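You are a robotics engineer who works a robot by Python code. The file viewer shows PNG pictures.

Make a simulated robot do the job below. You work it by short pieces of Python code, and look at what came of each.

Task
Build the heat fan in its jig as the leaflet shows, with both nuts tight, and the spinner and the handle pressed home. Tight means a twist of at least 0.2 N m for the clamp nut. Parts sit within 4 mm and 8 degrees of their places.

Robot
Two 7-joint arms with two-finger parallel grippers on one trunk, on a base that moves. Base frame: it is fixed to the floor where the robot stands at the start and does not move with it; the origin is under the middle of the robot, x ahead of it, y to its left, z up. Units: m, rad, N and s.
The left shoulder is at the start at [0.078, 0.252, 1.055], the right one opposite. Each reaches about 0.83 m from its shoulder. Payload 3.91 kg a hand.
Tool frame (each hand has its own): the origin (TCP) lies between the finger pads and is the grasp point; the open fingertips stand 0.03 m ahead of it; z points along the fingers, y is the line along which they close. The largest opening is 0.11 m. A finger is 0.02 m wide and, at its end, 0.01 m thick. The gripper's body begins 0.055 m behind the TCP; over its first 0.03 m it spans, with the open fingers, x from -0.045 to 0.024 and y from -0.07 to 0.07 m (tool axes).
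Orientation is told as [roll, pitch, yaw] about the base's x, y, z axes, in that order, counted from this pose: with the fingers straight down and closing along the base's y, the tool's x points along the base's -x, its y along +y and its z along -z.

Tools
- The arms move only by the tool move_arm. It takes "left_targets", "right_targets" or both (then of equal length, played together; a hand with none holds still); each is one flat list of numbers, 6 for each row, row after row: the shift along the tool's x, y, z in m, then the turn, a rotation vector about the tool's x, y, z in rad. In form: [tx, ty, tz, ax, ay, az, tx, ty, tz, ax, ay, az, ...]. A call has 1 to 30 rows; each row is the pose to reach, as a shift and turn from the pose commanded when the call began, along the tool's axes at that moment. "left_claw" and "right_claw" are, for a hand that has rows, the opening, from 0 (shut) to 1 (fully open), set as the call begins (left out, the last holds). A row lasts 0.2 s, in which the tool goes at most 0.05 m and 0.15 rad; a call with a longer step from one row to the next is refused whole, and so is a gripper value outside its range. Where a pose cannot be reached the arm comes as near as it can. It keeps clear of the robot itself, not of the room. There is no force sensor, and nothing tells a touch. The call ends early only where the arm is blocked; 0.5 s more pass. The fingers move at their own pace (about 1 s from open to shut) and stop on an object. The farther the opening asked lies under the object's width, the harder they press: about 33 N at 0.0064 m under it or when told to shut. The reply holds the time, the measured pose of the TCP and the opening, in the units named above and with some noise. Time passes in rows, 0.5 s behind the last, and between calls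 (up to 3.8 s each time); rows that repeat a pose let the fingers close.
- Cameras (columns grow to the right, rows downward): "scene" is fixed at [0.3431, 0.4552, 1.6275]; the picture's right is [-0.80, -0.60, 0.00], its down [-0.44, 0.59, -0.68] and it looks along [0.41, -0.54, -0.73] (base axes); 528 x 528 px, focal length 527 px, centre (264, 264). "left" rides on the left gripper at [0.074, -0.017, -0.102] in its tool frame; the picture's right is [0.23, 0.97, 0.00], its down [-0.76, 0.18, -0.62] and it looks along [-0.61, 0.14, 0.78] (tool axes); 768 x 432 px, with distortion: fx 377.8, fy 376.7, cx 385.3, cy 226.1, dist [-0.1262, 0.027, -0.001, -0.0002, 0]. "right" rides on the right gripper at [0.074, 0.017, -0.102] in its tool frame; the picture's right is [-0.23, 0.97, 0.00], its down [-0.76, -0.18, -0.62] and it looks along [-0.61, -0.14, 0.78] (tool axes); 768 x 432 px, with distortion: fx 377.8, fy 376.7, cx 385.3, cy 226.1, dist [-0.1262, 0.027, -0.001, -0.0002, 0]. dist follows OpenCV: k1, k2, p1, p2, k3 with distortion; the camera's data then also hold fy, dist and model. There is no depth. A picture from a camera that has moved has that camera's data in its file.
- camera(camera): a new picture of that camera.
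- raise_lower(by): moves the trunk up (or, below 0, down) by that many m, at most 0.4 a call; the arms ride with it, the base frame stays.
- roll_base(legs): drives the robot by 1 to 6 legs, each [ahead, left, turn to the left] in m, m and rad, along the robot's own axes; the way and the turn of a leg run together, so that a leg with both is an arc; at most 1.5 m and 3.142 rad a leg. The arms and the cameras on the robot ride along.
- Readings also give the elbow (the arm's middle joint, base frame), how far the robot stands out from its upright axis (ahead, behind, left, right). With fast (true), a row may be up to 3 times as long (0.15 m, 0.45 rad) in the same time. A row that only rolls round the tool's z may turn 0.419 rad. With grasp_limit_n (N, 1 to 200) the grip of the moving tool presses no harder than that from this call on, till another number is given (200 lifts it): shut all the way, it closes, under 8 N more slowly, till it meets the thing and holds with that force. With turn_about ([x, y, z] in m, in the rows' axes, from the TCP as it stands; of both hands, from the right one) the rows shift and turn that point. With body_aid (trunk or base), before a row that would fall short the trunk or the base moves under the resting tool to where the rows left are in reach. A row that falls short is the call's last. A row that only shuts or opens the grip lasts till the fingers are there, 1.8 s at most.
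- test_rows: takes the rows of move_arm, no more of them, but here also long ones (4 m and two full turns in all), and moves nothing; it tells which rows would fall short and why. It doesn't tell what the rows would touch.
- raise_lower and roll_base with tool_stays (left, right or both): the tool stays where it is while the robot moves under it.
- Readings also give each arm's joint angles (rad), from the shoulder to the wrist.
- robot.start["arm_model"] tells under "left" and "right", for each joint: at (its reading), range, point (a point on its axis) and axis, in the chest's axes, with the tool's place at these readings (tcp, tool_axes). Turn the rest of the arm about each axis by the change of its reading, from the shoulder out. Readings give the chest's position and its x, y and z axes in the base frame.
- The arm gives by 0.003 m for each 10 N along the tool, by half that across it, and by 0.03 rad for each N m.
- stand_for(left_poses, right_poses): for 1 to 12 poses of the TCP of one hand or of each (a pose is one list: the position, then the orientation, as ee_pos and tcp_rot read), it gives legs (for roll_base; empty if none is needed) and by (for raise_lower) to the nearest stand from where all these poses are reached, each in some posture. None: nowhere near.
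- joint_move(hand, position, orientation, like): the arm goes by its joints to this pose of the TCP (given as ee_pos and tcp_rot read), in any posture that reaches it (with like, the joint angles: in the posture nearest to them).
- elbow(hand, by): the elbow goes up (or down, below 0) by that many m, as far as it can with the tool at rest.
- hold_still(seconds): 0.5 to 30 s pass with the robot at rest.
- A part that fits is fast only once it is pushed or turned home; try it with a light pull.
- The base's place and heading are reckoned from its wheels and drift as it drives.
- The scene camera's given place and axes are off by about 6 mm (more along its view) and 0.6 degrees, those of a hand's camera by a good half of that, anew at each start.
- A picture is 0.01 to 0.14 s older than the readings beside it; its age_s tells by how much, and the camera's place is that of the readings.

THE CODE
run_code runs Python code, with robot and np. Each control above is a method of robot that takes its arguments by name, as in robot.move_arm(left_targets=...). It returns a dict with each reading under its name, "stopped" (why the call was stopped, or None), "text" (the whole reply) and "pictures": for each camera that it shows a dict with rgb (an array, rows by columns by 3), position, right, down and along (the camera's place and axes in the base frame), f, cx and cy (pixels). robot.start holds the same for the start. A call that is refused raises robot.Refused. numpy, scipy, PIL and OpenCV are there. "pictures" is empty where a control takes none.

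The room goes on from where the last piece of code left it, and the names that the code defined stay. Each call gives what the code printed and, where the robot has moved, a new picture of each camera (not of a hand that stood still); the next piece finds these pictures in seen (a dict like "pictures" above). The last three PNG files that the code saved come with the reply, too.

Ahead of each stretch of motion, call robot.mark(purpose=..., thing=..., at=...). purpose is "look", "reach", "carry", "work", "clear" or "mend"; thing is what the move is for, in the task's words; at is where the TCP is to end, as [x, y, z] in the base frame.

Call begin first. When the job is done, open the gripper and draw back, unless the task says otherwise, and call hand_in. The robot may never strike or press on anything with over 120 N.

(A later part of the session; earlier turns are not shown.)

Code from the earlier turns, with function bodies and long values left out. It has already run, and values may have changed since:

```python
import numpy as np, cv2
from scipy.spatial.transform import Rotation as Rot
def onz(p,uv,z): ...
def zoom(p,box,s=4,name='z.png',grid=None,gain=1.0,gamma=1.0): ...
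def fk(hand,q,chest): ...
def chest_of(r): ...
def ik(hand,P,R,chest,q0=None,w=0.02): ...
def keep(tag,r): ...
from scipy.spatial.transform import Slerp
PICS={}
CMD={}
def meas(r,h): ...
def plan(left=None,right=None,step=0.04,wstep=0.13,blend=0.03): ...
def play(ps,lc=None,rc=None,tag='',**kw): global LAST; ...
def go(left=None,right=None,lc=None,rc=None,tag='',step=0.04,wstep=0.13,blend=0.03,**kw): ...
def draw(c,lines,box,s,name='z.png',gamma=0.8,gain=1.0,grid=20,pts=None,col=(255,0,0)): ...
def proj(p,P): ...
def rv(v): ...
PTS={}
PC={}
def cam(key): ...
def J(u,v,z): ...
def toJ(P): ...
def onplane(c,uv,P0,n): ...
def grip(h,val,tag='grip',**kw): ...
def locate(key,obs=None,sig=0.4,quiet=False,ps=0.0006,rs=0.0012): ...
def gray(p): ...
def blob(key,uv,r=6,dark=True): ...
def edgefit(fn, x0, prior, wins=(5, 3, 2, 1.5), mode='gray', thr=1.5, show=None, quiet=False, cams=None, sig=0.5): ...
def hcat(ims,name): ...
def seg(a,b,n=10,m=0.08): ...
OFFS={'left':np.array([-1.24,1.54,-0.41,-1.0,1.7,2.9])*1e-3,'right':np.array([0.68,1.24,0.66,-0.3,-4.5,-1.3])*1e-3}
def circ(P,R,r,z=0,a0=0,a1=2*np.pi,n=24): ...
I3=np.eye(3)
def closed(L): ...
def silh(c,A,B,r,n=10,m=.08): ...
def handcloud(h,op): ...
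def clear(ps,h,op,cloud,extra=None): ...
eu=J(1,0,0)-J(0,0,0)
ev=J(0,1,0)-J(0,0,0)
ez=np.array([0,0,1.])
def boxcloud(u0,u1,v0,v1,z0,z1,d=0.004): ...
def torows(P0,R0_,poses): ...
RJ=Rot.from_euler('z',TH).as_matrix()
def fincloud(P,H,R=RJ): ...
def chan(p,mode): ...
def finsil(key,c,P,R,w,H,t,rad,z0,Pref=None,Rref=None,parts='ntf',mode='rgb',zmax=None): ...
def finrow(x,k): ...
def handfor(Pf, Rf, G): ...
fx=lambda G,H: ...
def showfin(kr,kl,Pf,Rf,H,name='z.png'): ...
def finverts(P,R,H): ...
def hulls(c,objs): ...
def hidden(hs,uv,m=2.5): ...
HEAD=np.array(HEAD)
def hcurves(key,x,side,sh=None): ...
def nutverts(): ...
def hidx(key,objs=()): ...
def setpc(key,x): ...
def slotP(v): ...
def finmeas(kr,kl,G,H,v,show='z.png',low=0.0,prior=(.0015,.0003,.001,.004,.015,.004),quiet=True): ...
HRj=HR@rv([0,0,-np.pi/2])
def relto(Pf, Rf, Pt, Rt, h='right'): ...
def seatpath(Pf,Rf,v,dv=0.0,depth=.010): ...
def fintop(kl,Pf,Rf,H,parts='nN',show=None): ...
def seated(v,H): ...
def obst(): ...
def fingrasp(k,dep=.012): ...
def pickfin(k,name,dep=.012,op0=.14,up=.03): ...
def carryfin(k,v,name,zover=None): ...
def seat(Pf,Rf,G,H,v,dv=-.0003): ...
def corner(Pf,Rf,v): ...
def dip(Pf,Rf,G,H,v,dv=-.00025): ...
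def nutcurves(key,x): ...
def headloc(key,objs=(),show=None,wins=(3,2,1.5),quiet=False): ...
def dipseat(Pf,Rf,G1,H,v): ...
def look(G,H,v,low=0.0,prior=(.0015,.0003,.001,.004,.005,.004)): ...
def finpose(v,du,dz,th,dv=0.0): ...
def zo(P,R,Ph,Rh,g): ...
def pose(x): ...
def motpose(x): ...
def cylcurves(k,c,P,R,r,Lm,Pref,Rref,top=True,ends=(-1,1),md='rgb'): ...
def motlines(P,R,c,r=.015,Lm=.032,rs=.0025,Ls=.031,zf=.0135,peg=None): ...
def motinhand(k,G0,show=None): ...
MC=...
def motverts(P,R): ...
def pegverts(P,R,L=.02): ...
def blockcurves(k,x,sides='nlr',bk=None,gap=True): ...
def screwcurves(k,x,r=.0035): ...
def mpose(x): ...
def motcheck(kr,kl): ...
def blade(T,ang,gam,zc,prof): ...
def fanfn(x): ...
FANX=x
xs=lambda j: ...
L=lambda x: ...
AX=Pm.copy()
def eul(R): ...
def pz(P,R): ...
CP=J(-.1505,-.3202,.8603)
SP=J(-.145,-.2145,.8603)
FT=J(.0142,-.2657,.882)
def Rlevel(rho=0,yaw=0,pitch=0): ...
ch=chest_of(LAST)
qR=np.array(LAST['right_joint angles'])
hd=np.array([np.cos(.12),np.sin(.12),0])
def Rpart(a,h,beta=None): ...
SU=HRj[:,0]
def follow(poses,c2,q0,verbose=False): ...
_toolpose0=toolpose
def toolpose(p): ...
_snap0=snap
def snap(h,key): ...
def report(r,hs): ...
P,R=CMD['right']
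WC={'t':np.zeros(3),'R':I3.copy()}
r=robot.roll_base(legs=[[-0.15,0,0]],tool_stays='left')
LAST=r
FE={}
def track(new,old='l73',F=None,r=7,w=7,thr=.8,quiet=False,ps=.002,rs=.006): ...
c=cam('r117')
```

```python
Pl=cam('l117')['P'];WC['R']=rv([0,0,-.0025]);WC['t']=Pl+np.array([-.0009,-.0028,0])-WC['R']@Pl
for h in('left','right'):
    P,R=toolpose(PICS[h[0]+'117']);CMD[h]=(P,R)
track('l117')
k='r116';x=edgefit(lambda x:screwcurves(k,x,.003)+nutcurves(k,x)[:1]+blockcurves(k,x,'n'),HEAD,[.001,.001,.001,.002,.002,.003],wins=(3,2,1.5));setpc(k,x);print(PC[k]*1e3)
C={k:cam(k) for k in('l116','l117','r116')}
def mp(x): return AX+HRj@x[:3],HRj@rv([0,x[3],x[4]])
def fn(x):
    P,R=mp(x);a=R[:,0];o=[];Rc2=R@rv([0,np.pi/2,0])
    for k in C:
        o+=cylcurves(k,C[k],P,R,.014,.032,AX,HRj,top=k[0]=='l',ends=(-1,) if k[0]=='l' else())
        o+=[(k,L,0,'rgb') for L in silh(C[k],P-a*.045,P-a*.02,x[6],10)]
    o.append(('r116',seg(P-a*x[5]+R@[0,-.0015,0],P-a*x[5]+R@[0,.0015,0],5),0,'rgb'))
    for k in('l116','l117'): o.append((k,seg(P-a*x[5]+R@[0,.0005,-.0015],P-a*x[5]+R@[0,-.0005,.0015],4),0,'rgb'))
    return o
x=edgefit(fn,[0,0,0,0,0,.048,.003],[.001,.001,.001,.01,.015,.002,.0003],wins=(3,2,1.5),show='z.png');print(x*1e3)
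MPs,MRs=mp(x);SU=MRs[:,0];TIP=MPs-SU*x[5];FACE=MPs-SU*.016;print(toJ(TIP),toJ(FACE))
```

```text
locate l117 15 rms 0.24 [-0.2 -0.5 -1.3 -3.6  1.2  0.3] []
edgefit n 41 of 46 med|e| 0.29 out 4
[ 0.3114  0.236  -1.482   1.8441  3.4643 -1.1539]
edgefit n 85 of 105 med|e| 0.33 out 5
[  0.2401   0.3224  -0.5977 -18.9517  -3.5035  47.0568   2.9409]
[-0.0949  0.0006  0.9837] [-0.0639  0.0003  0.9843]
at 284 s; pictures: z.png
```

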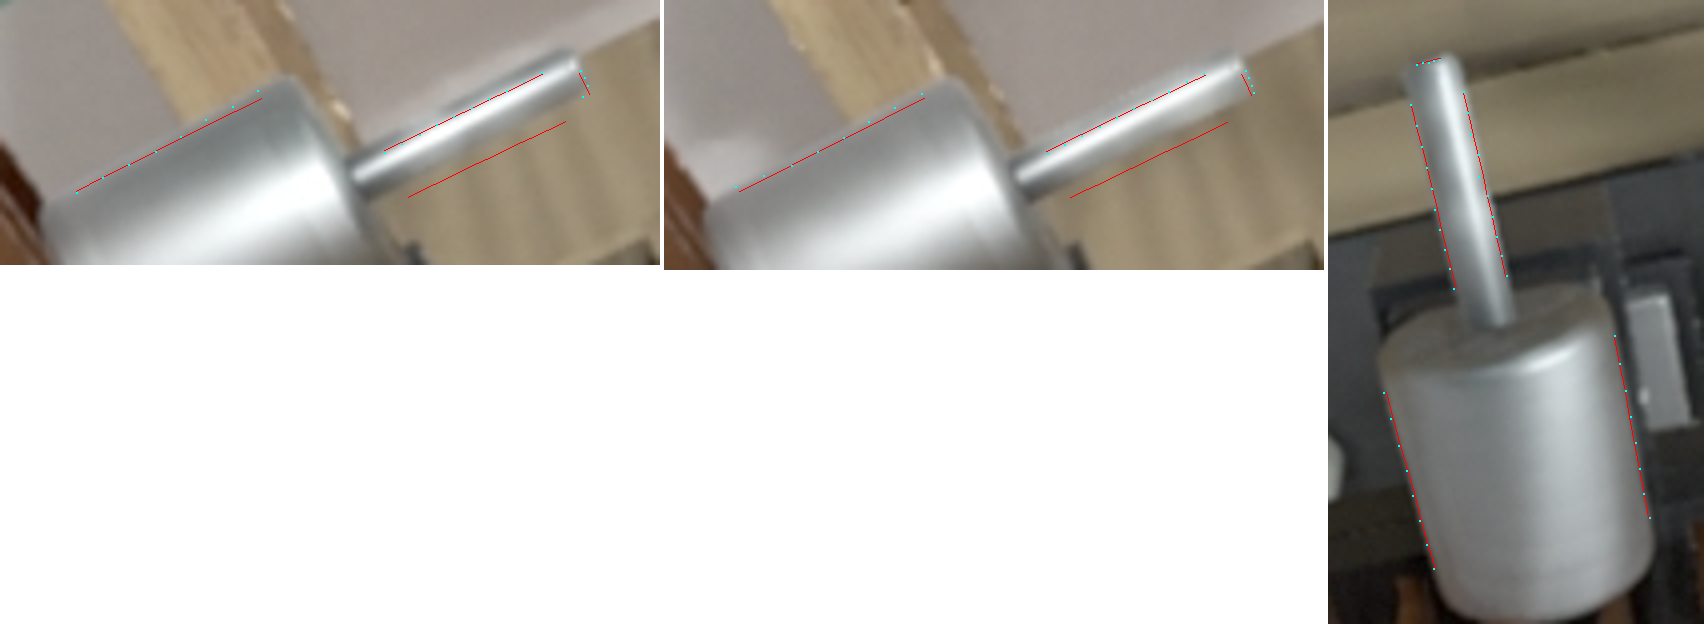

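```python
def fn(x):
    P,R=mp(x);a=R[:,0];o=[]
    for k in C: o+=cylcurves(k,C[k],P,R,.014,.032,AX,HRj,top=k[0]=='l',ends=(-1,) if k[0]=='l' else())
    o+=[('r116',L,0,'rgb') for L in silh(C['r116'],P-a*.045,P-a*.02,x[6],10)]
    o.append(('r116',seg(P-a*x[5]+R@[0,-.0015,0],P-a*x[5]+R@[0,.0015,0],5),0,'rgb'))
    for k in('l116','l117'): o.append((k,seg(P-a*x[5]+R@[0,.0005,-.0015],P-a*x[5]+R@[0,-.0005,.0015],4),0,'rgb'))
    return o
x=edgefit(fn,[0,0,0,0,0,.048,.003],[.001,.001,.001,.0005,.015,.002,.0003],wins=(2.5,1.5));print(x*1e3)
MPs,MRs=mp(x);SU=MRs[:,0];TIP=MPs-SU*x[5];FACE=MPs-SU*.016;print(toJ(TIP),toJ(FACE))
draw(C['l117'],motlines(MPs,MRs,C['l117'],r=.014,rs=.003,Ls=x[5]-.016,zf=.0155)[:7],(180,20,310,115),11,'z.png',gamma=.8,grid=None)
```

```text
edgefit n 65 of 65 med|e| 0.3 out 0
[ 0.1962  0.3509 -0.3557  0.0526 -4.3614 47.1983  2.9862]
[-0.0951  0.0006  0.9848] [-0.0639  0.0003  0.9848]
at 284 s; pictures: z.png
```

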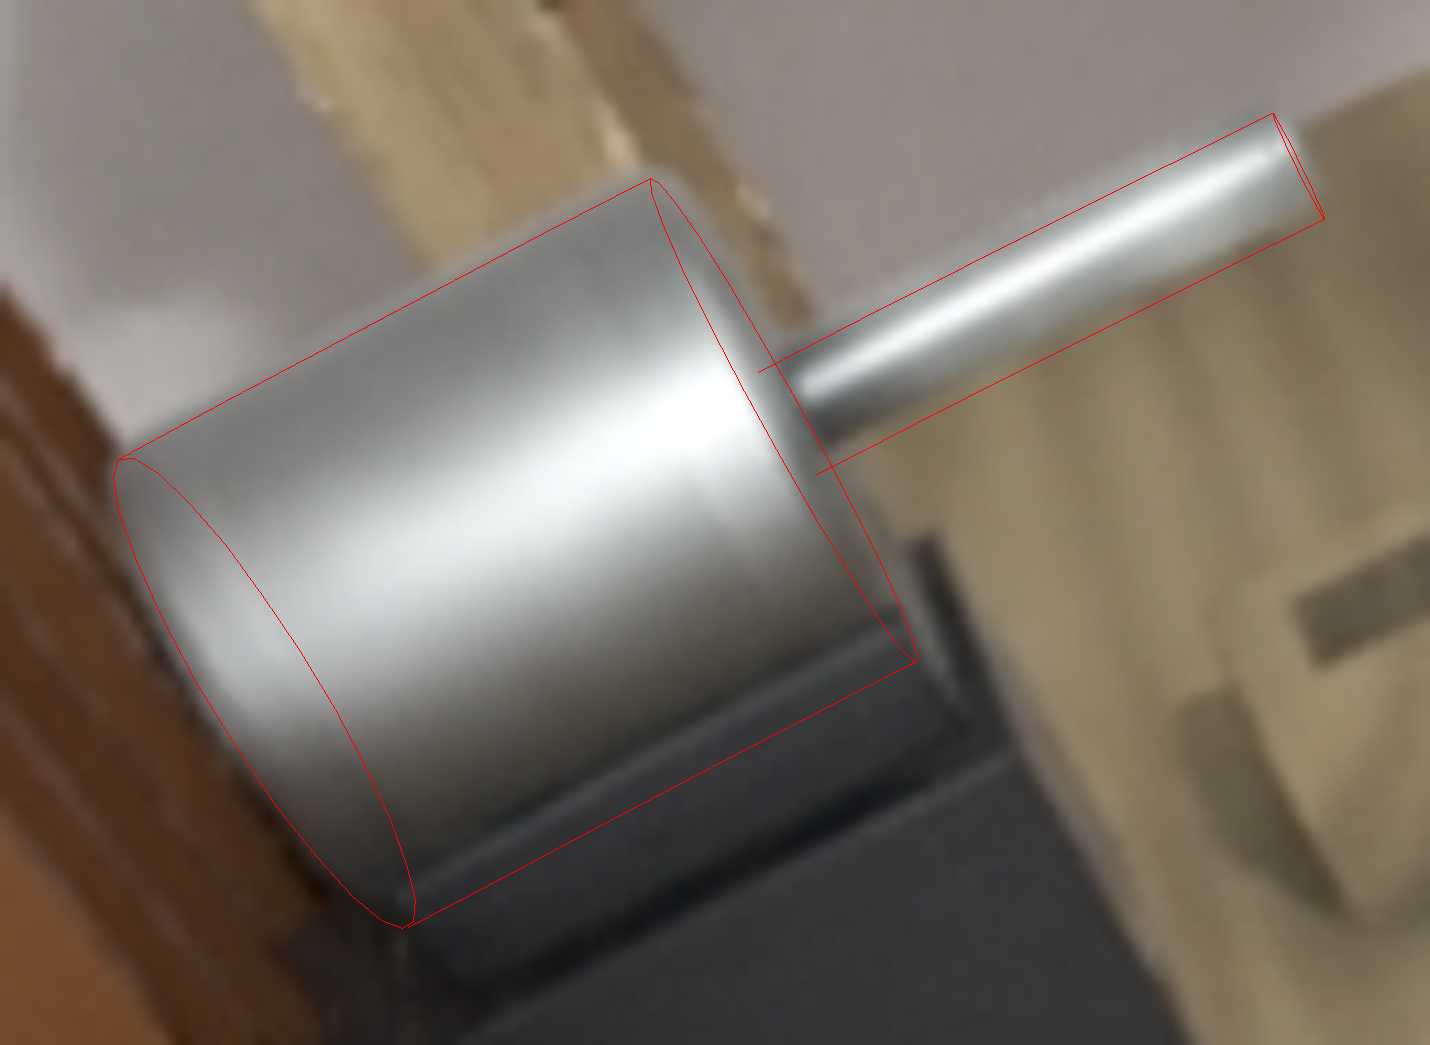

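```python
MPs[2]=.9857;TIP=MPs-SU*.0475;FACE=MPs-SU*.016
def graspR(T0,hp,clr,hoff=.0095):
    # T0: point of the part's axis on the level that the fingertips' corner keeps clr above
    R=Rpart(-ez,hp);h=np.array(hp)/np.linalg.norm(hp);return T0+(clr+.030)*ez-hoff*h,R
RLV=Rpart(SU,-ez)
Pg,Rg=graspR(CP,-eu,.0015);print(toJ(Pg),eul(Rg))
P,R=CMD['right']
w=[(J(-.165,-.26,1.0),Slerp([0,1],Rot.from_matrix([R,Rg]))(.8).as_matrix(),.045,.05),(Pg+.05*ez,Rg,.04,.02),(Pg+.022*ez,Rg,.02)]
ps=plan(right=w)
TRAYC=np.r_[boxcloud(-.11,-.077,-.18,-.144,.86,.886),circ(SP,I3,.01,.015),np.concatenate([blade(FT,FANX[3]+b*np.pi/2,FANX[4],FANX[5],FANX[6:13]) for b in range(4)])]
MOTC=MPs+MC[:42]@MRs.T
print(clear(ps,'right',.04,np.r_[obst(),TRAYC,MOTC]))
B=TIP-.02*SU-.03*SU-.0095*(-ez)
sl=Slerp([0,1],Rot.from_matrix([Rg,RLV]))
full=ps['right']+[(Pg,Rg)]+[(Pg+.06*ez+(B-Pg-.06*ez)*t,sl(t).as_matrix()) for t in np.linspace(0,1,8)]+[(B+.05*SU,RLV)]
print(robot.test_rows(right_targets=torows(P,R,full))['text'])
```

```text
[-0.141  -0.3202  0.8918] [0.0, 0.5235987755982991, 0.11700000000000002]
[102, 101, 108, 115, 111, 101, 86, 73, 71, 67, 66]
every row is in reach
at 284 s; pictures: scene
```

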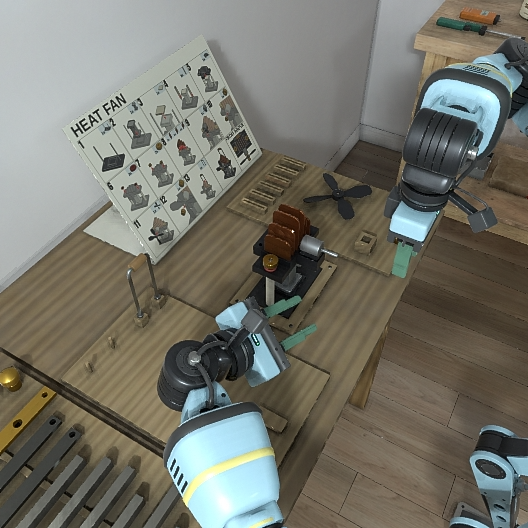

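```python
robot.mark(purpose='reach',thing='collar',at=Pg.tolist())
play(ps,rc=.26,tag='to collar')
snap('right','r118');snap('left','l118');c=cam('r118')
def fitcollar(k,show='z.png'):
    c=cam(k);T0=onz(c,blob(k,proj(c,CP+.008*ez)[0],10),.8683)
    def fn(x):
        T=np.r_[x[:2],x[2]];return [(k,circ(T,I3,.008,n=24),0,'rgb'),(k,circ(T,I3,x[3],n=12),0,'rgb')]
    x=edgefit(fn,[*T0,.0033],[.002,.002,.0007,.0004],wins=(4,2.5,1.5),show=show);print(toJ(x[:3]),x[3]);return x[:3]
CT=fitcollar('r118')
```

```text
right cmd J [-0.141  -0.3202  0.9138] | meas-cmd [ 0.5 -1.2  0.5] fk-cmd [ 1.1 -2.8  0.8] rot [ 0.002  0.005 -0.002] open 0.0287 q [ 2.41  0.86 -1.91  1.56 -1.06  1.85 -2.45]
t 286.4 stopped None chest [0.1446, -0.1514, 1.07]
edgefit n 36 of 36 med|e| 0.17 out 0
[-0.1499 -0.3216  0.8683] 0.003040289328089266
at 286 s; pictures: scene, right, z.png
```

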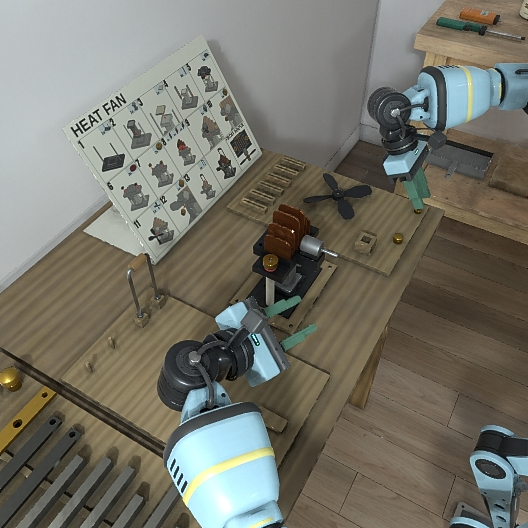

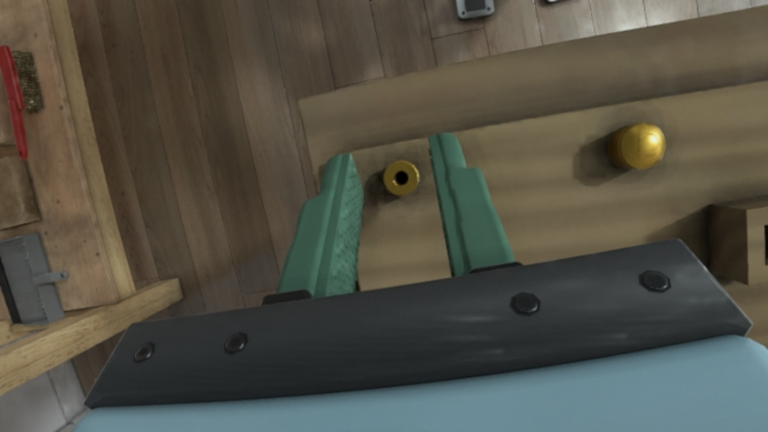

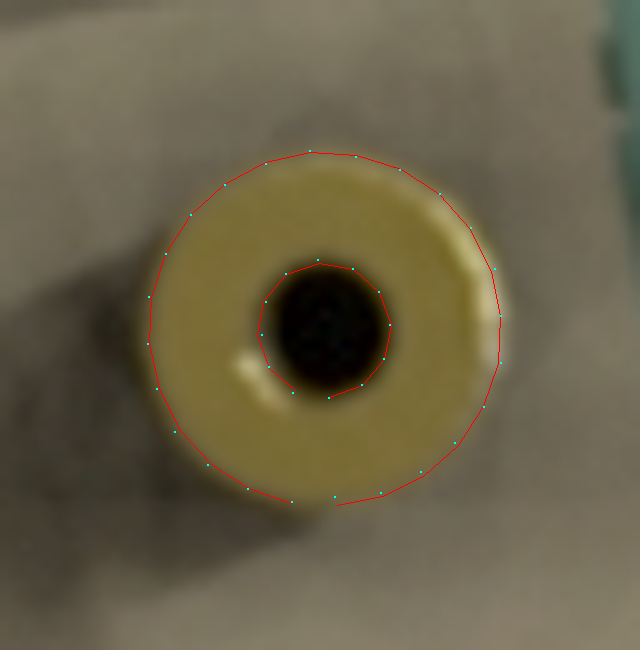

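```python
Pg2,_=graspR(np.r_[CT[:2],.8603],-eu,.0015);d=Pg2-c['P'];print(d*1e3)
P,R=CMD['right']
go(right=[(P+d+.008*ez,R,.014,.003),(P+d,R,.008)],tag='down collar')
snap('right','r119');snap('left','l119');print((cam('r119')['P']-Pg2)*1e3)
grip('right',0.0,grasp_limit_n=20)
snap('right','r120');snap('left','l120')
hcat([zoom(PICS['r120'],(340,120,460,240),6,None,gamma=.7),zoom(PICS['l120'],(290,0,350,50),12,None,gamma=.7)],'z.png')
```

```text
[ -0.1484   0.327  -22.618 ]
right cmd J [-0.1411 -0.3199  0.8912] | meas-cmd [2.2 1.3 0.4] fk-cmd [ 1.1 -1.5  0.7] rot [ 0.003  0.003 -0.001] open 0.0287 q [ 2.37  0.86 -1.92  1.57 -1.09  1.82 -2.46]
t 287.2 stopped None chest [0.1447, -0.1514, 1.07]
[ 0.6929  1.8205 -0.274 ]
right cmd J [-0.1411 -0.3199  0.8912] | meas-cmd [2.3 1.3 0.4] fk-cmd [ 1.7 -1.7  0.5] rot [ 0.003  0.003 -0.001] open 0.0149 q [ 2.37  0.86 -1.92  1.57 -1.09  1.81 -2.46]
t 288.4 stopped None chest [0.1446, -0.1514, 1.07]
at 288 s; pictures: scene, right, z.png
```

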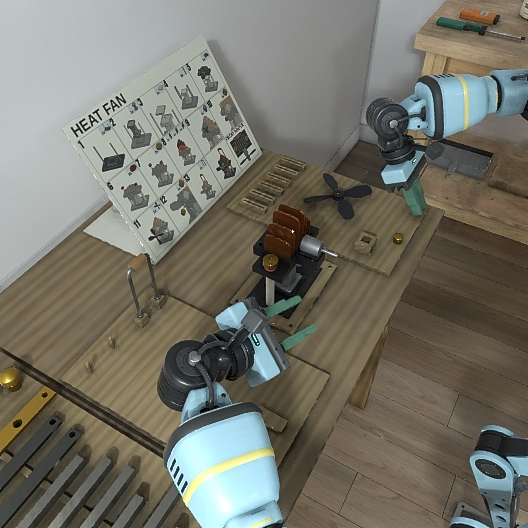

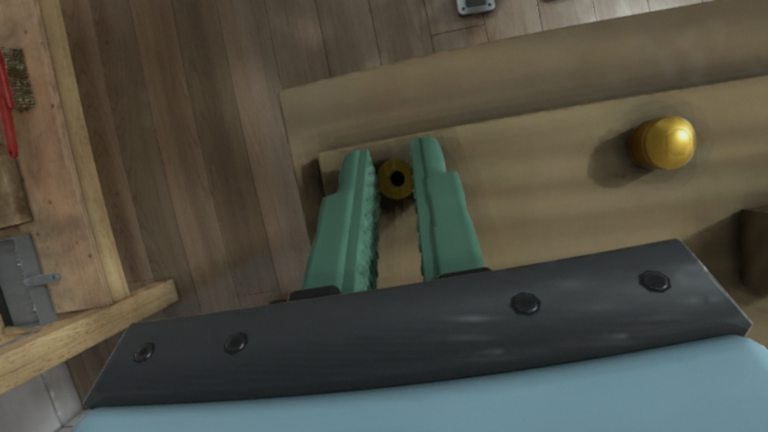

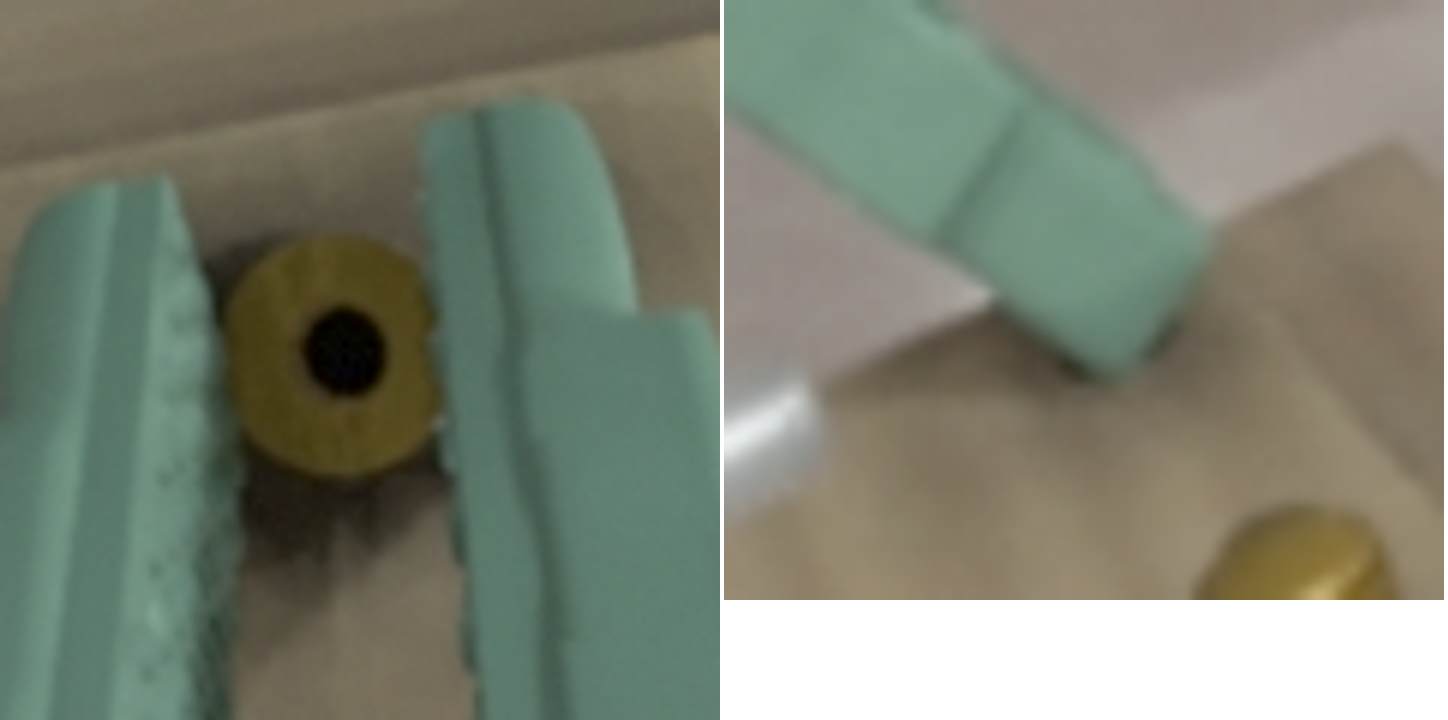

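```python
def inhand(k,r,zface,Lp,hole=True,arcs=((-.9,.9),(np.pi-.9,np.pi+.9)),show=None,guess=None,md='rgb'):
    # top face circle of an upright part between the fingers -> leading face centre and axes in the tool frame
    c=cam(k);hh=c['R'][:,0]*[1,1,0];hh/=np.linalg.norm(hh);Rp=np.c_[hh,np.cross(ez,hh),ez]
    T0=np.r_[(c['P']+.0095*hh)[:2],zface] if guess is None else onz(c,guess,zface)
    def fn(x):
        T=np.r_[x[:2],zface];return [(k,circ(T,Rp,x[2],0,a,b,10),0,md) for a,b in arcs]+([(k,circ(T,Rp,x[3],n=12),0,md)] if hole else [])
    x=edgefit(fn,[*T0[:2],r,.0032],[.002,.002,.0002,.0003],wins=(4,2.5,1.5),show=show)
    lead=np.r_[x[:2],zface-Lp];Rf=np.c_[-ez,np.cross(-hh,-ez),-hh]
    G=(c['R'].T@(lead-c['P']),c['R'].T@Rf);print('r',x[2:],'lead in tool',G[0]*1e3);return G
GC=inhand('r120',.008,.8683,.008,guess=(397,178.5),show='z.png')
RSH=MRs.copy()   # part frame on the shaft: x along the shaft, z up
Ph,Rh=handfor(TIP-.006*SU,RSH,GC);print(toJ(Ph),np.round(eul(Rh),3))
P,R=CMD['right'];sl=Slerp([0,1],Rot.from_matrix([R,Rh]))
def carrylevel(Ph,Rh,lift=.04):
    P,R=CMD['right'];sl=Slerp([0,1],Rot.from_matrix([R,Rh]))
    mid=J(-.19,-.10,1.0)
    return [(P+lift*ez,R,.02,.015),(mid,sl(.72).as_matrix(),.045,.05),(Ph-.035*SU,Rh,.035,.02),(Ph,Rh,.015)]
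ps=plan(right=carrylevel(Ph,Rh),wstep=.14)
LC=CMD['left'][0]+handcloud('left',.038)@CMD['left'][1].T
print(len(ps['right']),clear(ps,'right',.016,np.r_[obst(),TRAYC,MOTC,LC]))
print(robot.test_rows(right_targets=torows(P,R,ps['right']))['text'])
```

```text
edgefit n 32 of 32 med|e| 0.26 out 2
r [0.0079 0.0029] lead in tool [-7.2396  0.2956 31.8401]
[-0.1326  0.0007  0.9954] [-0.005 -1.044  0.114]
16 [61, 78, 61, 48, 49, 58, 69, 82, 94, 103, 86, 61, 45, 30, 16, 10]
every row is in reach
at 288 s; pictures: scene, z.png
```

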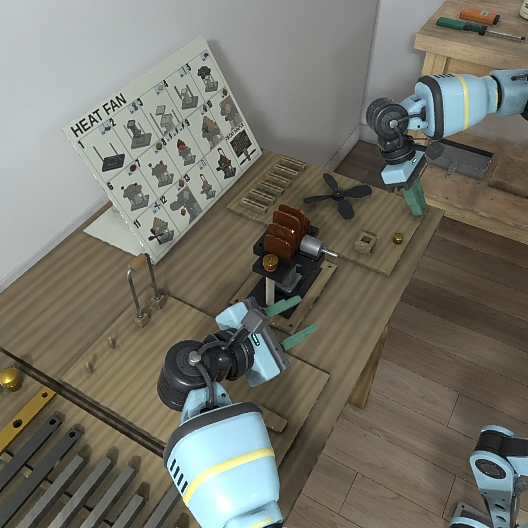

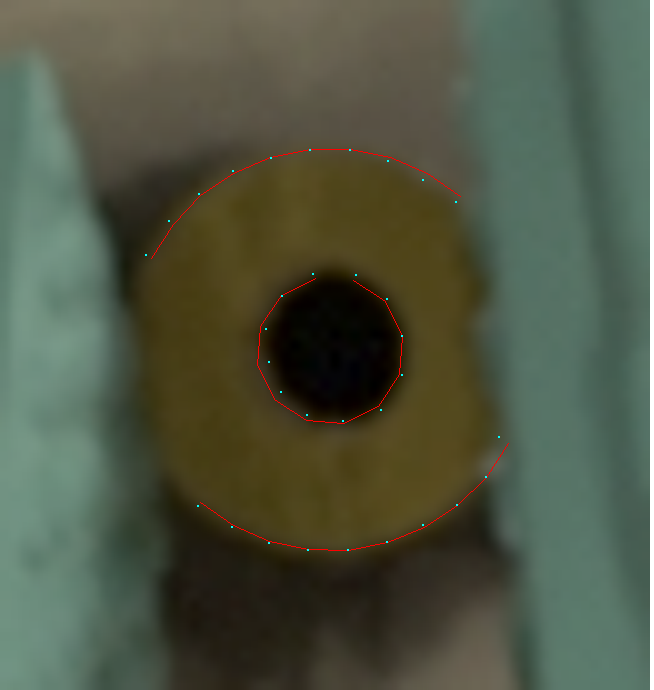

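```python
robot.mark(purpose='carry',thing='collar',at=handfor(FACE,RSH,GC)[0].tolist())
play(ps,tag='carry collar')
snap('right','r121');snap('left','l121');track('l121')
RX=rv([0,np.pi/2,0])
def ring(P,R,r,s=0): return closed(circ(P+R[:,0]*s,R@RX,r))
def showlevel(kr,kl,G,r,Lp,name='z.png',box=(335,115,465,245)):
    cr,cl=cam(kr),cam(kl);Pp,Rp=cr['P']+cr['R']@G[0],cr['R']@G[1]
    L=[ring(Pp,Rp,r),ring(Pp,Rp,r,-Lp),ring(Pp,Rp,.0033,-Lp),ring(TIP,RSH,.003),ring(FACE,RSH,.014)]
    fo=cr['P']+np.array([[-.01,.0,.01],[-.01,0,.0297],[.01,0,.0297],[.01,0,.01]])@cr['R'].T+cr['R'][:,1]*(PICS[kr]['reply']['right_opening']/2+.005)
    hcat([draw(cr,L,box,6,None,gamma=.6),draw(cl,L[:2]+L[3:]+[fo],(235,0,365,100),6,None,gamma=.7)],name)
    print('lead rel tip',(RSH.T@(Pp-TIP)*1e3).round(2),Rot.from_matrix(RSH.T@Rp).as_rotvec().round(3))
showlevel('r121','l121',GC,.008,.008)
```

```text
right cmd J [-0.1326  0.0007  0.9954] | meas-cmd [-0.7 -1.1 -0.2] fk-cmd [ 0.8 -1.5 -2.3] rot [ 0.003  0.002 -0.002] open 0.0149 q [ 2.64  0.16 -1.87  2.17 -2.22  1.6  -1.04]
t 292.1 stopped None chest [0.1441, -0.1504, 1.0693]
locate l121 13 rms 1.44 [-0.7 -0.3 -0.6 -1.8  3.9  1.1] [('f3', [-3.1, -6.5])]
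lead rel tip [-5.65 -1.23 -0.92] [ 0.002  0.004 -0.002]
at 292 s; pictures: scene, right, z.png
```

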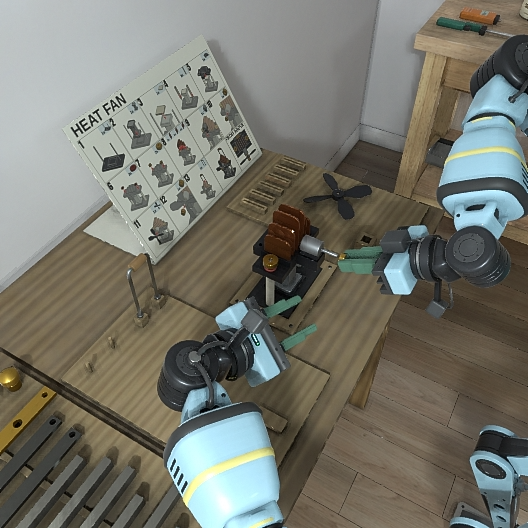

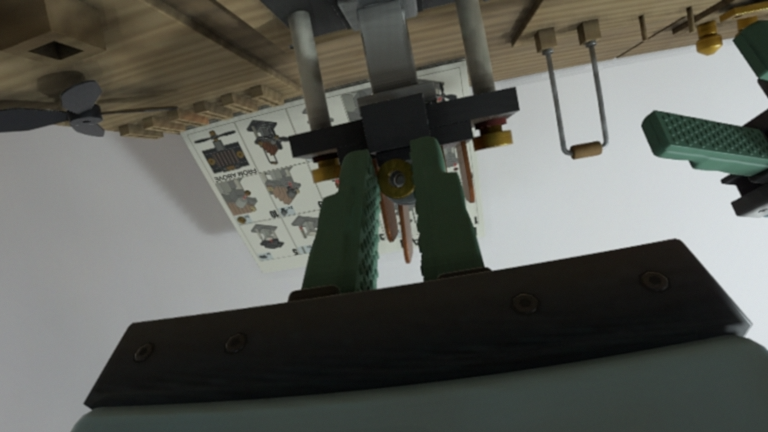

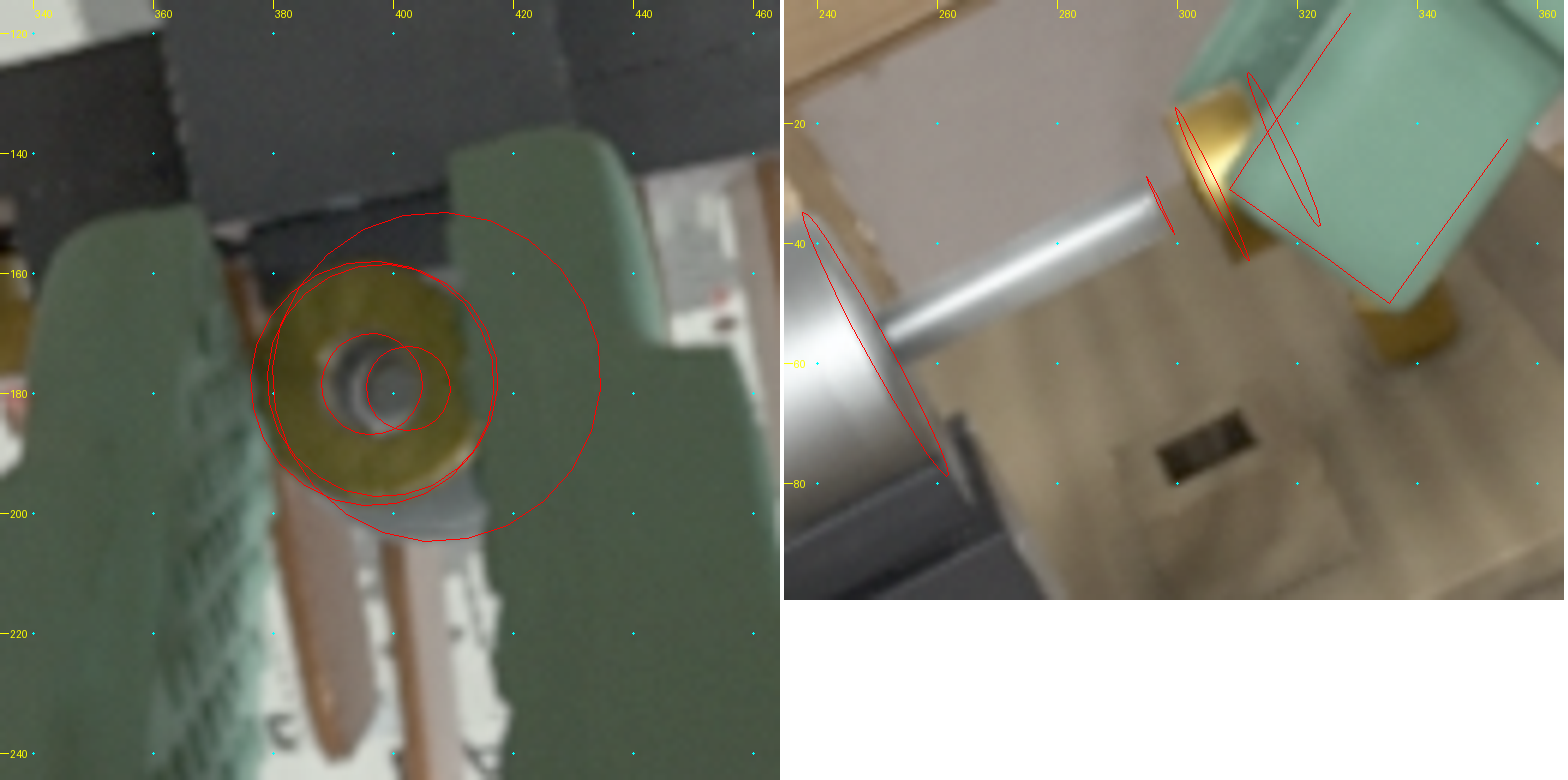

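```python
FE.pop('f3');track('l121')
hcat([zoom(PICS['r121'],(380,160,420,212),18,None,grid=5,gamma=.5),zoom(PICS['l121'],(280,5,330,55),16,None,grid=5,gamma=.8)],'z.png')
```

```text
locate l121 13 rms 0.24 [-0.8 -0.2 -0.8 -2.6  2.2  1. ] []
at 292 s; pictures: z.png
```

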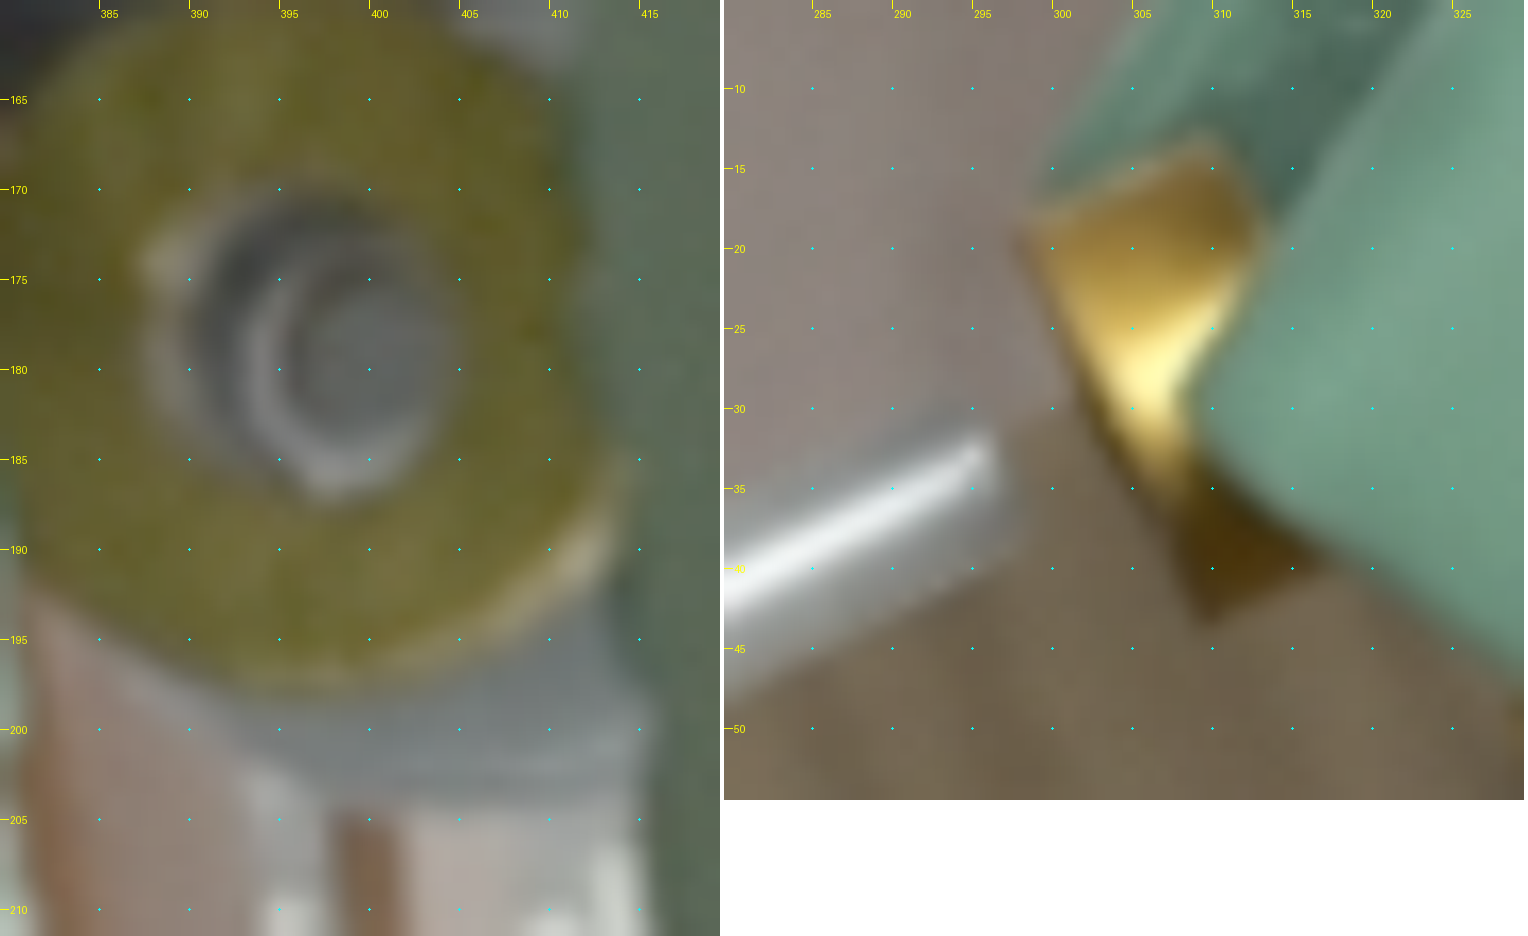

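```python
def offsets(kr,G,Lp,uvpart,uvtip,gap):
    c=cam(kr);Pp,Rp=c['P']+c['R']@G[0],c['R']@G[1];a=Rp[:,0]
    back=onplane(c,uvpart,Pp-a*Lp,a);tip=onplane(c,uvtip,Pp+a*gap,a);lead=back+a*Lp
    print('lead moved in hand',(Rp.T@(lead-Pp)*1e3).round(2),'tip rel lead',(RSH.T@(tip-lead)*1e3).round(2),'tip vs model',(RSH.T@(tip-TIP)*1e3).round(2));return RSH.T@(tip-lead)
o=offsets('r121',GC,.008,(396.8,178.4),(399.9,179.2),.0052)
cl=cam('l121')
for uv in((303.8,31.2),(296.7,35.3)): print(RSH.T@(onplane(cl,uv,TIP,RSH[:,1])-TIP)*1e3)
```

```text
lead moved in hand [-0.    0.14 -0.04] tip rel lead [5.2  0.02 0.73] tip vs model [-0.44 -1.07 -0.24]
[-4.3014  0.     -0.5283]
[ 0.6004  0.     -0.8679]
at 292 s; pictures: none, as the robot has not moved
```

```python
P,R=CMD['right'];P1=P+.0005*ez
go(right=[(P1+.003*SU,R,.004,0),(P1+.0102*SU,R,.004)],tag='collar on')
snap('right','r122');snap('left','l122');track('l122');showlevel('r122','l122',GC,.008,.008)
```

```text
right cmd J [-0.1224  0.0005  0.9959] | meas-cmd [0.5 0.6 0.1] fk-cmd [ 0.2 -0.9 -1.3] rot [ 0.003  0.002 -0.002] open 0.0149 q [ 2.63  0.17 -1.88  2.15 -2.22  1.57 -1.07]
t 292.9 stopped None chest [0.1442, -0.1504, 1.0693]
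locate l122 12 rms 0.26 [-0.7 -0.  -0.8 -2.8  1.9 -0.3] []
lead rel tip [ 5.03 -0.4   0.25] [ 0.003  0.004 -0.002]
at 293 s; pictures: scene, right, z.png
```

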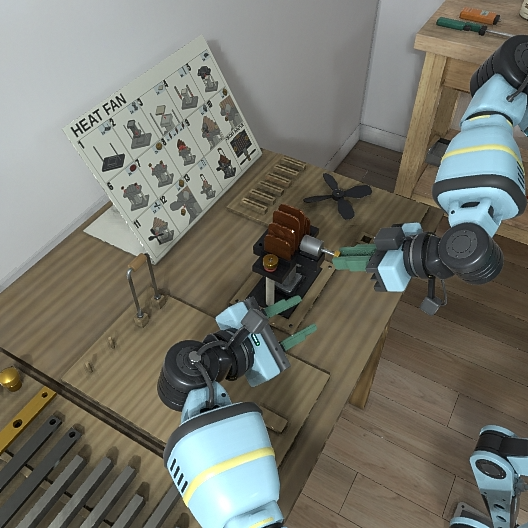

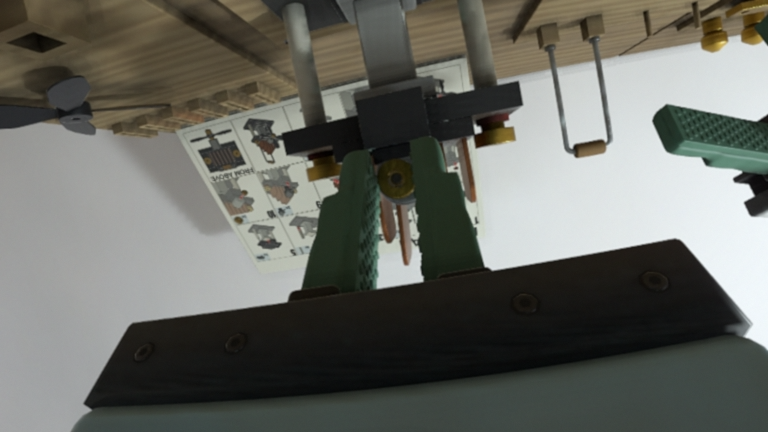

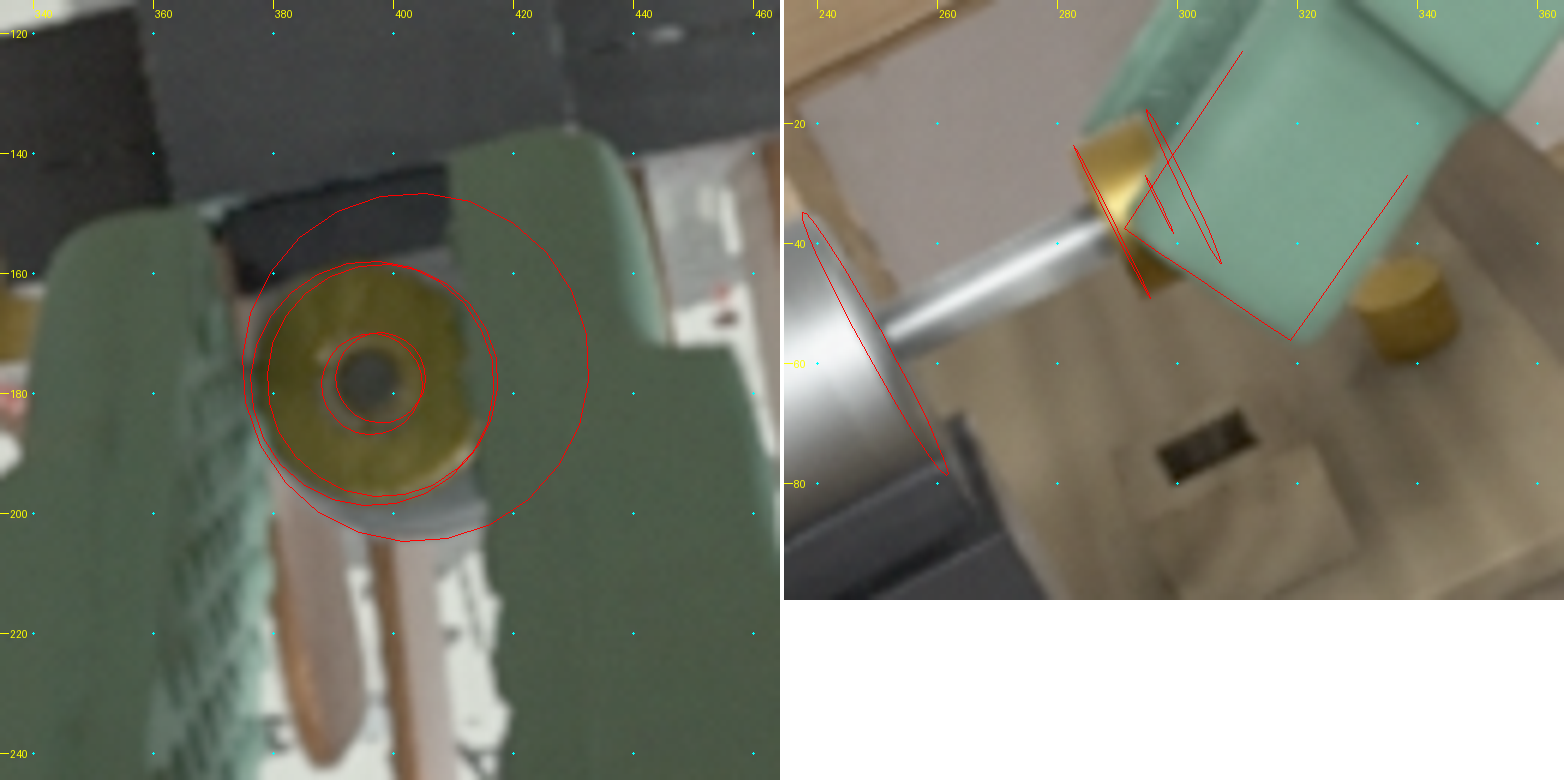

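```python
P,R=CMD['right']
go(right=[(P+.0272*SU,R,.007)],tag='collar home')
snap('right','r123');snap('left','l123');track('l123');showlevel('r123','l123',GC,.008,.008)
```

```text
right cmd J [-0.0952  0.0003  0.9959] | meas-cmd [-2.5  0.8  1.9] fk-cmd [-1.3  0.5 -0.1] rot [ 0.002  0.002 -0.003] open 0.0149 q [ 2.62  0.18 -1.89  2.07 -2.25  1.52 -1.13]
t 294.2 stopped None chest [0.1433, -0.1494, 1.0698]
locate l123 13 rms 0.46 [-1.  -0.6 -1.3 -3.3  1.2  1.5] [('f6', [-0.2, -1.0]), ('f16', [-0.1, 1.7])]
lead rel tip [30.12  0.07  1.37] [ 0.003  0.004 -0.003]
at 294 s; pictures: scene, right, z.png
```

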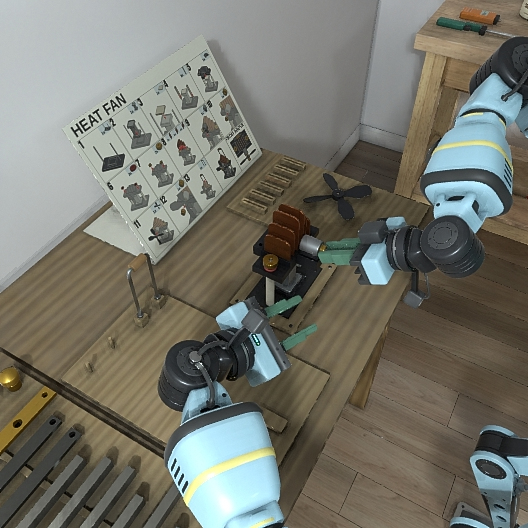

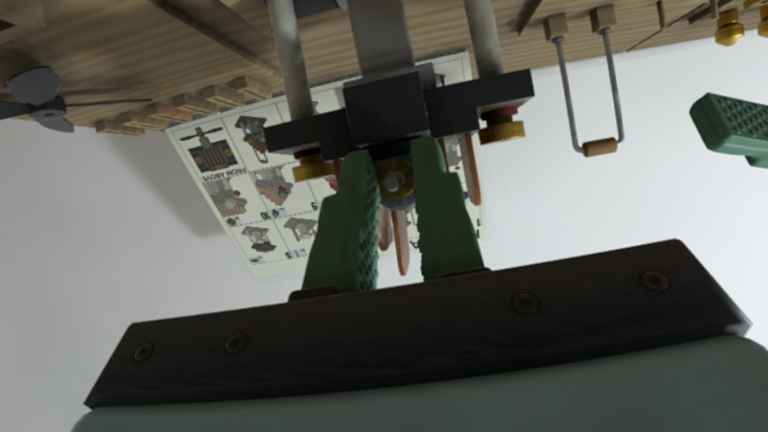

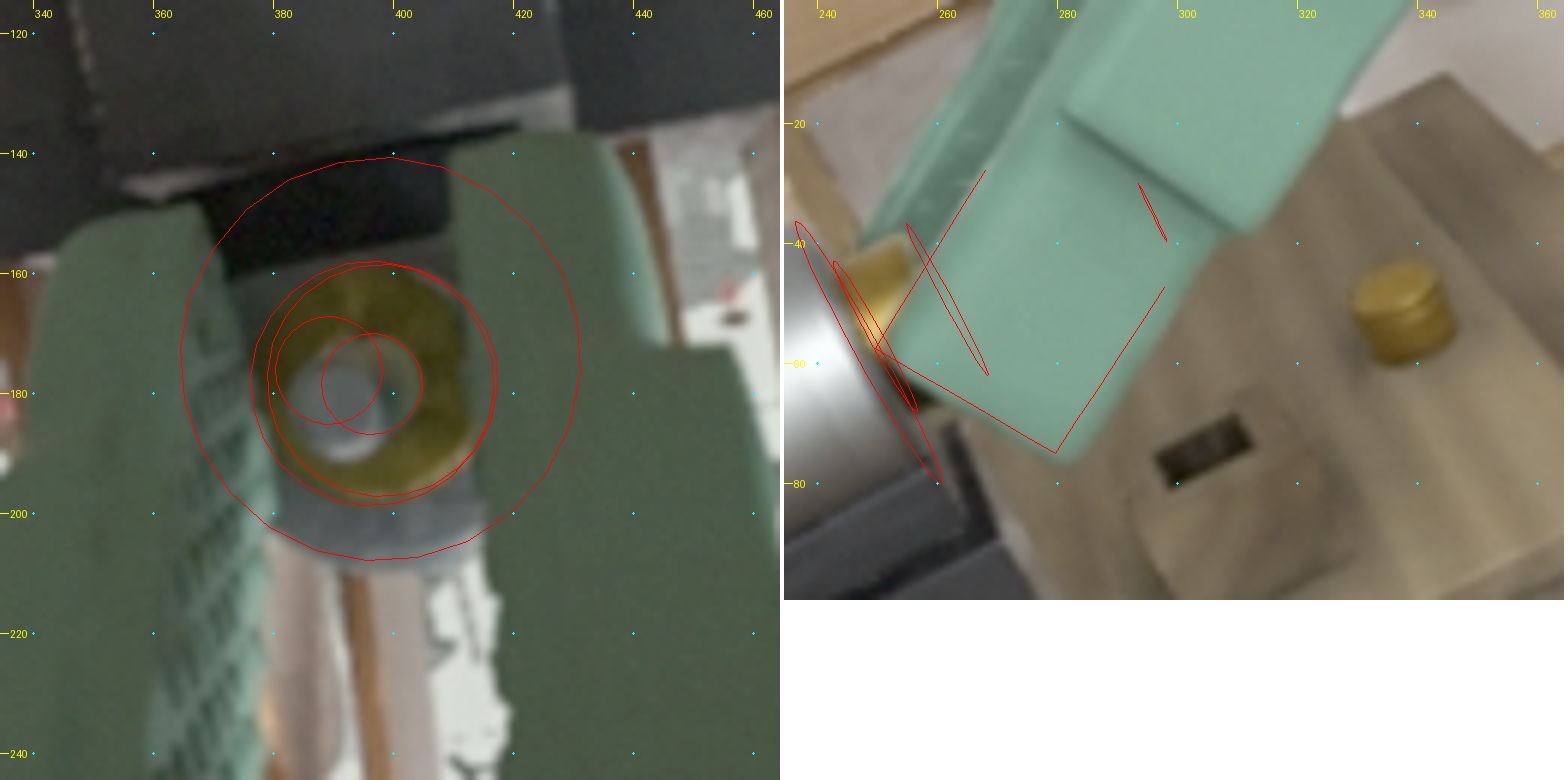

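```python
def bladecloud(T,ang0,gam=FANX[4],zc=-.006,t=.001,d=.0007,rmax=.08):
    out=[];w=lambda r:np.interp(r,[.011,.045,.0665,.078],[.0053,.0155,.0137,.005])
    g=np.array([[r,s,z] for r in np.arange(.012,min(rmax,.078),d) for s in np.linspace(-w(r),w(r),max(3,int(2*w(r)/d))) for z in(-t,t)])
    for b in range(4): out.append(T+[0,0,zc]+g@(Rot.from_euler('z',ang0+b*np.pi/2).as_matrix()@rv([gam,0,0])).T)
    return np.concatenate(out)
BC=bladecloud(FT,FANX[3],rmax=.045)
def fingerdist(pts,P,R,op,rc=.0025):
    q=(pts-P)@R;y=np.abs(q[:,1]);dy=np.maximum(np.maximum(op/2-y,y-(op/2+.01)),0)
    dx=np.maximum(np.abs(q[:,0])-(.01-rc),0);dz=np.maximum(q[:,2]-(.0297-rc),0)
    dxz=np.hypot(dx,dz)-rc
    return np.where(dxz>0,np.hypot(dxz,dy),np.where(dy>0,dy,dxz)).min()
for phi in(-8,-4,0,4,8):
    an=FANX[3]+np.pi/4+np.radians(phi);hp=np.array([np.cos(an),np.sin(an),0]);row=[]
    for hoff in(.006,.0075,.009):
        for dep in np.arange(.009,.002,-.0005):
            P,R=graspR(FT-dep*ez,hp,0,hoff)
            if min(fingerdist(BC,P,R,op) for op in(.025,.03,.036))>.0003: break
        row.append(round(dep*1e3,1))
    print(phi,row)
```

```text
-8 [np.float64(3.5), np.float64(4.5), np.float64(3.0)]
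-4 [np.float64(4.0), np.float64(5.0), np.float64(4.0)]
0 [np.float64(5.0), np.float64(5.5), np.float64(6.0)]
4 [np.float64(5.5), np.float64(6.5), np.float64(7.0)]
8 [np.float64(6.0), np.float64(7.0), np.float64(6.5)]
at 294 s; pictures: none, as the robot has not moved
```

```python
an=FANX[3]+np.pi/4+np.radians(5);HPF=np.array([np.cos(an),np.sin(an),0])
Pg,Rg=graspR(FT-.0055*ez,HPF,0,.008)
P,R=CMD['right'];sl=Slerp([0,1],Rot.from_matrix([R,Rg]))
w=[(P-.05*SU,R,.025,.015),(J(-.13,-.15,1.02),sl(.5).as_matrix(),.045,.05),(Pg+.06*ez,Rg,.04,.03),(Pg+.022*ez,Rg,.02)]
ps=plan(right=w,wstep=.14);print(len(ps['right']),clear(ps,'right',.036,np.r_[obst(),TRAYC,MOTC,LC]))
print(robot.test_rows(right_targets=torows(P,R,ps['right']))['text'])
c2=chest_of(LAST);Wi=lambda P,R:(WC['R'].T@(P-WC['t']),WC['R'].T@R)
o=follow([Wi(*p) for p in ps['right']],c2,LAST['right_joint angles']);print(np.round([x[2] for x in o],2),o[-1][0].round(2))
```

```text
19 [15, 19, 17, 21, 38, 54, 73, 84, 89, 91, 85, 80, 78, 74, 66, 60, 50, 30, 21]
every row is in reach
[0.4  0.33 0.3  0.3  0.3  0.32 0.33 0.36 0.4  0.47 0.5  0.52 0.54 0.55 0.55 0.54 0.54 0.57 0.58] [ 2.25  0.76 -1.67  1.15 -0.99  1.42 -1.27]
at 294 s; pictures: scene
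```

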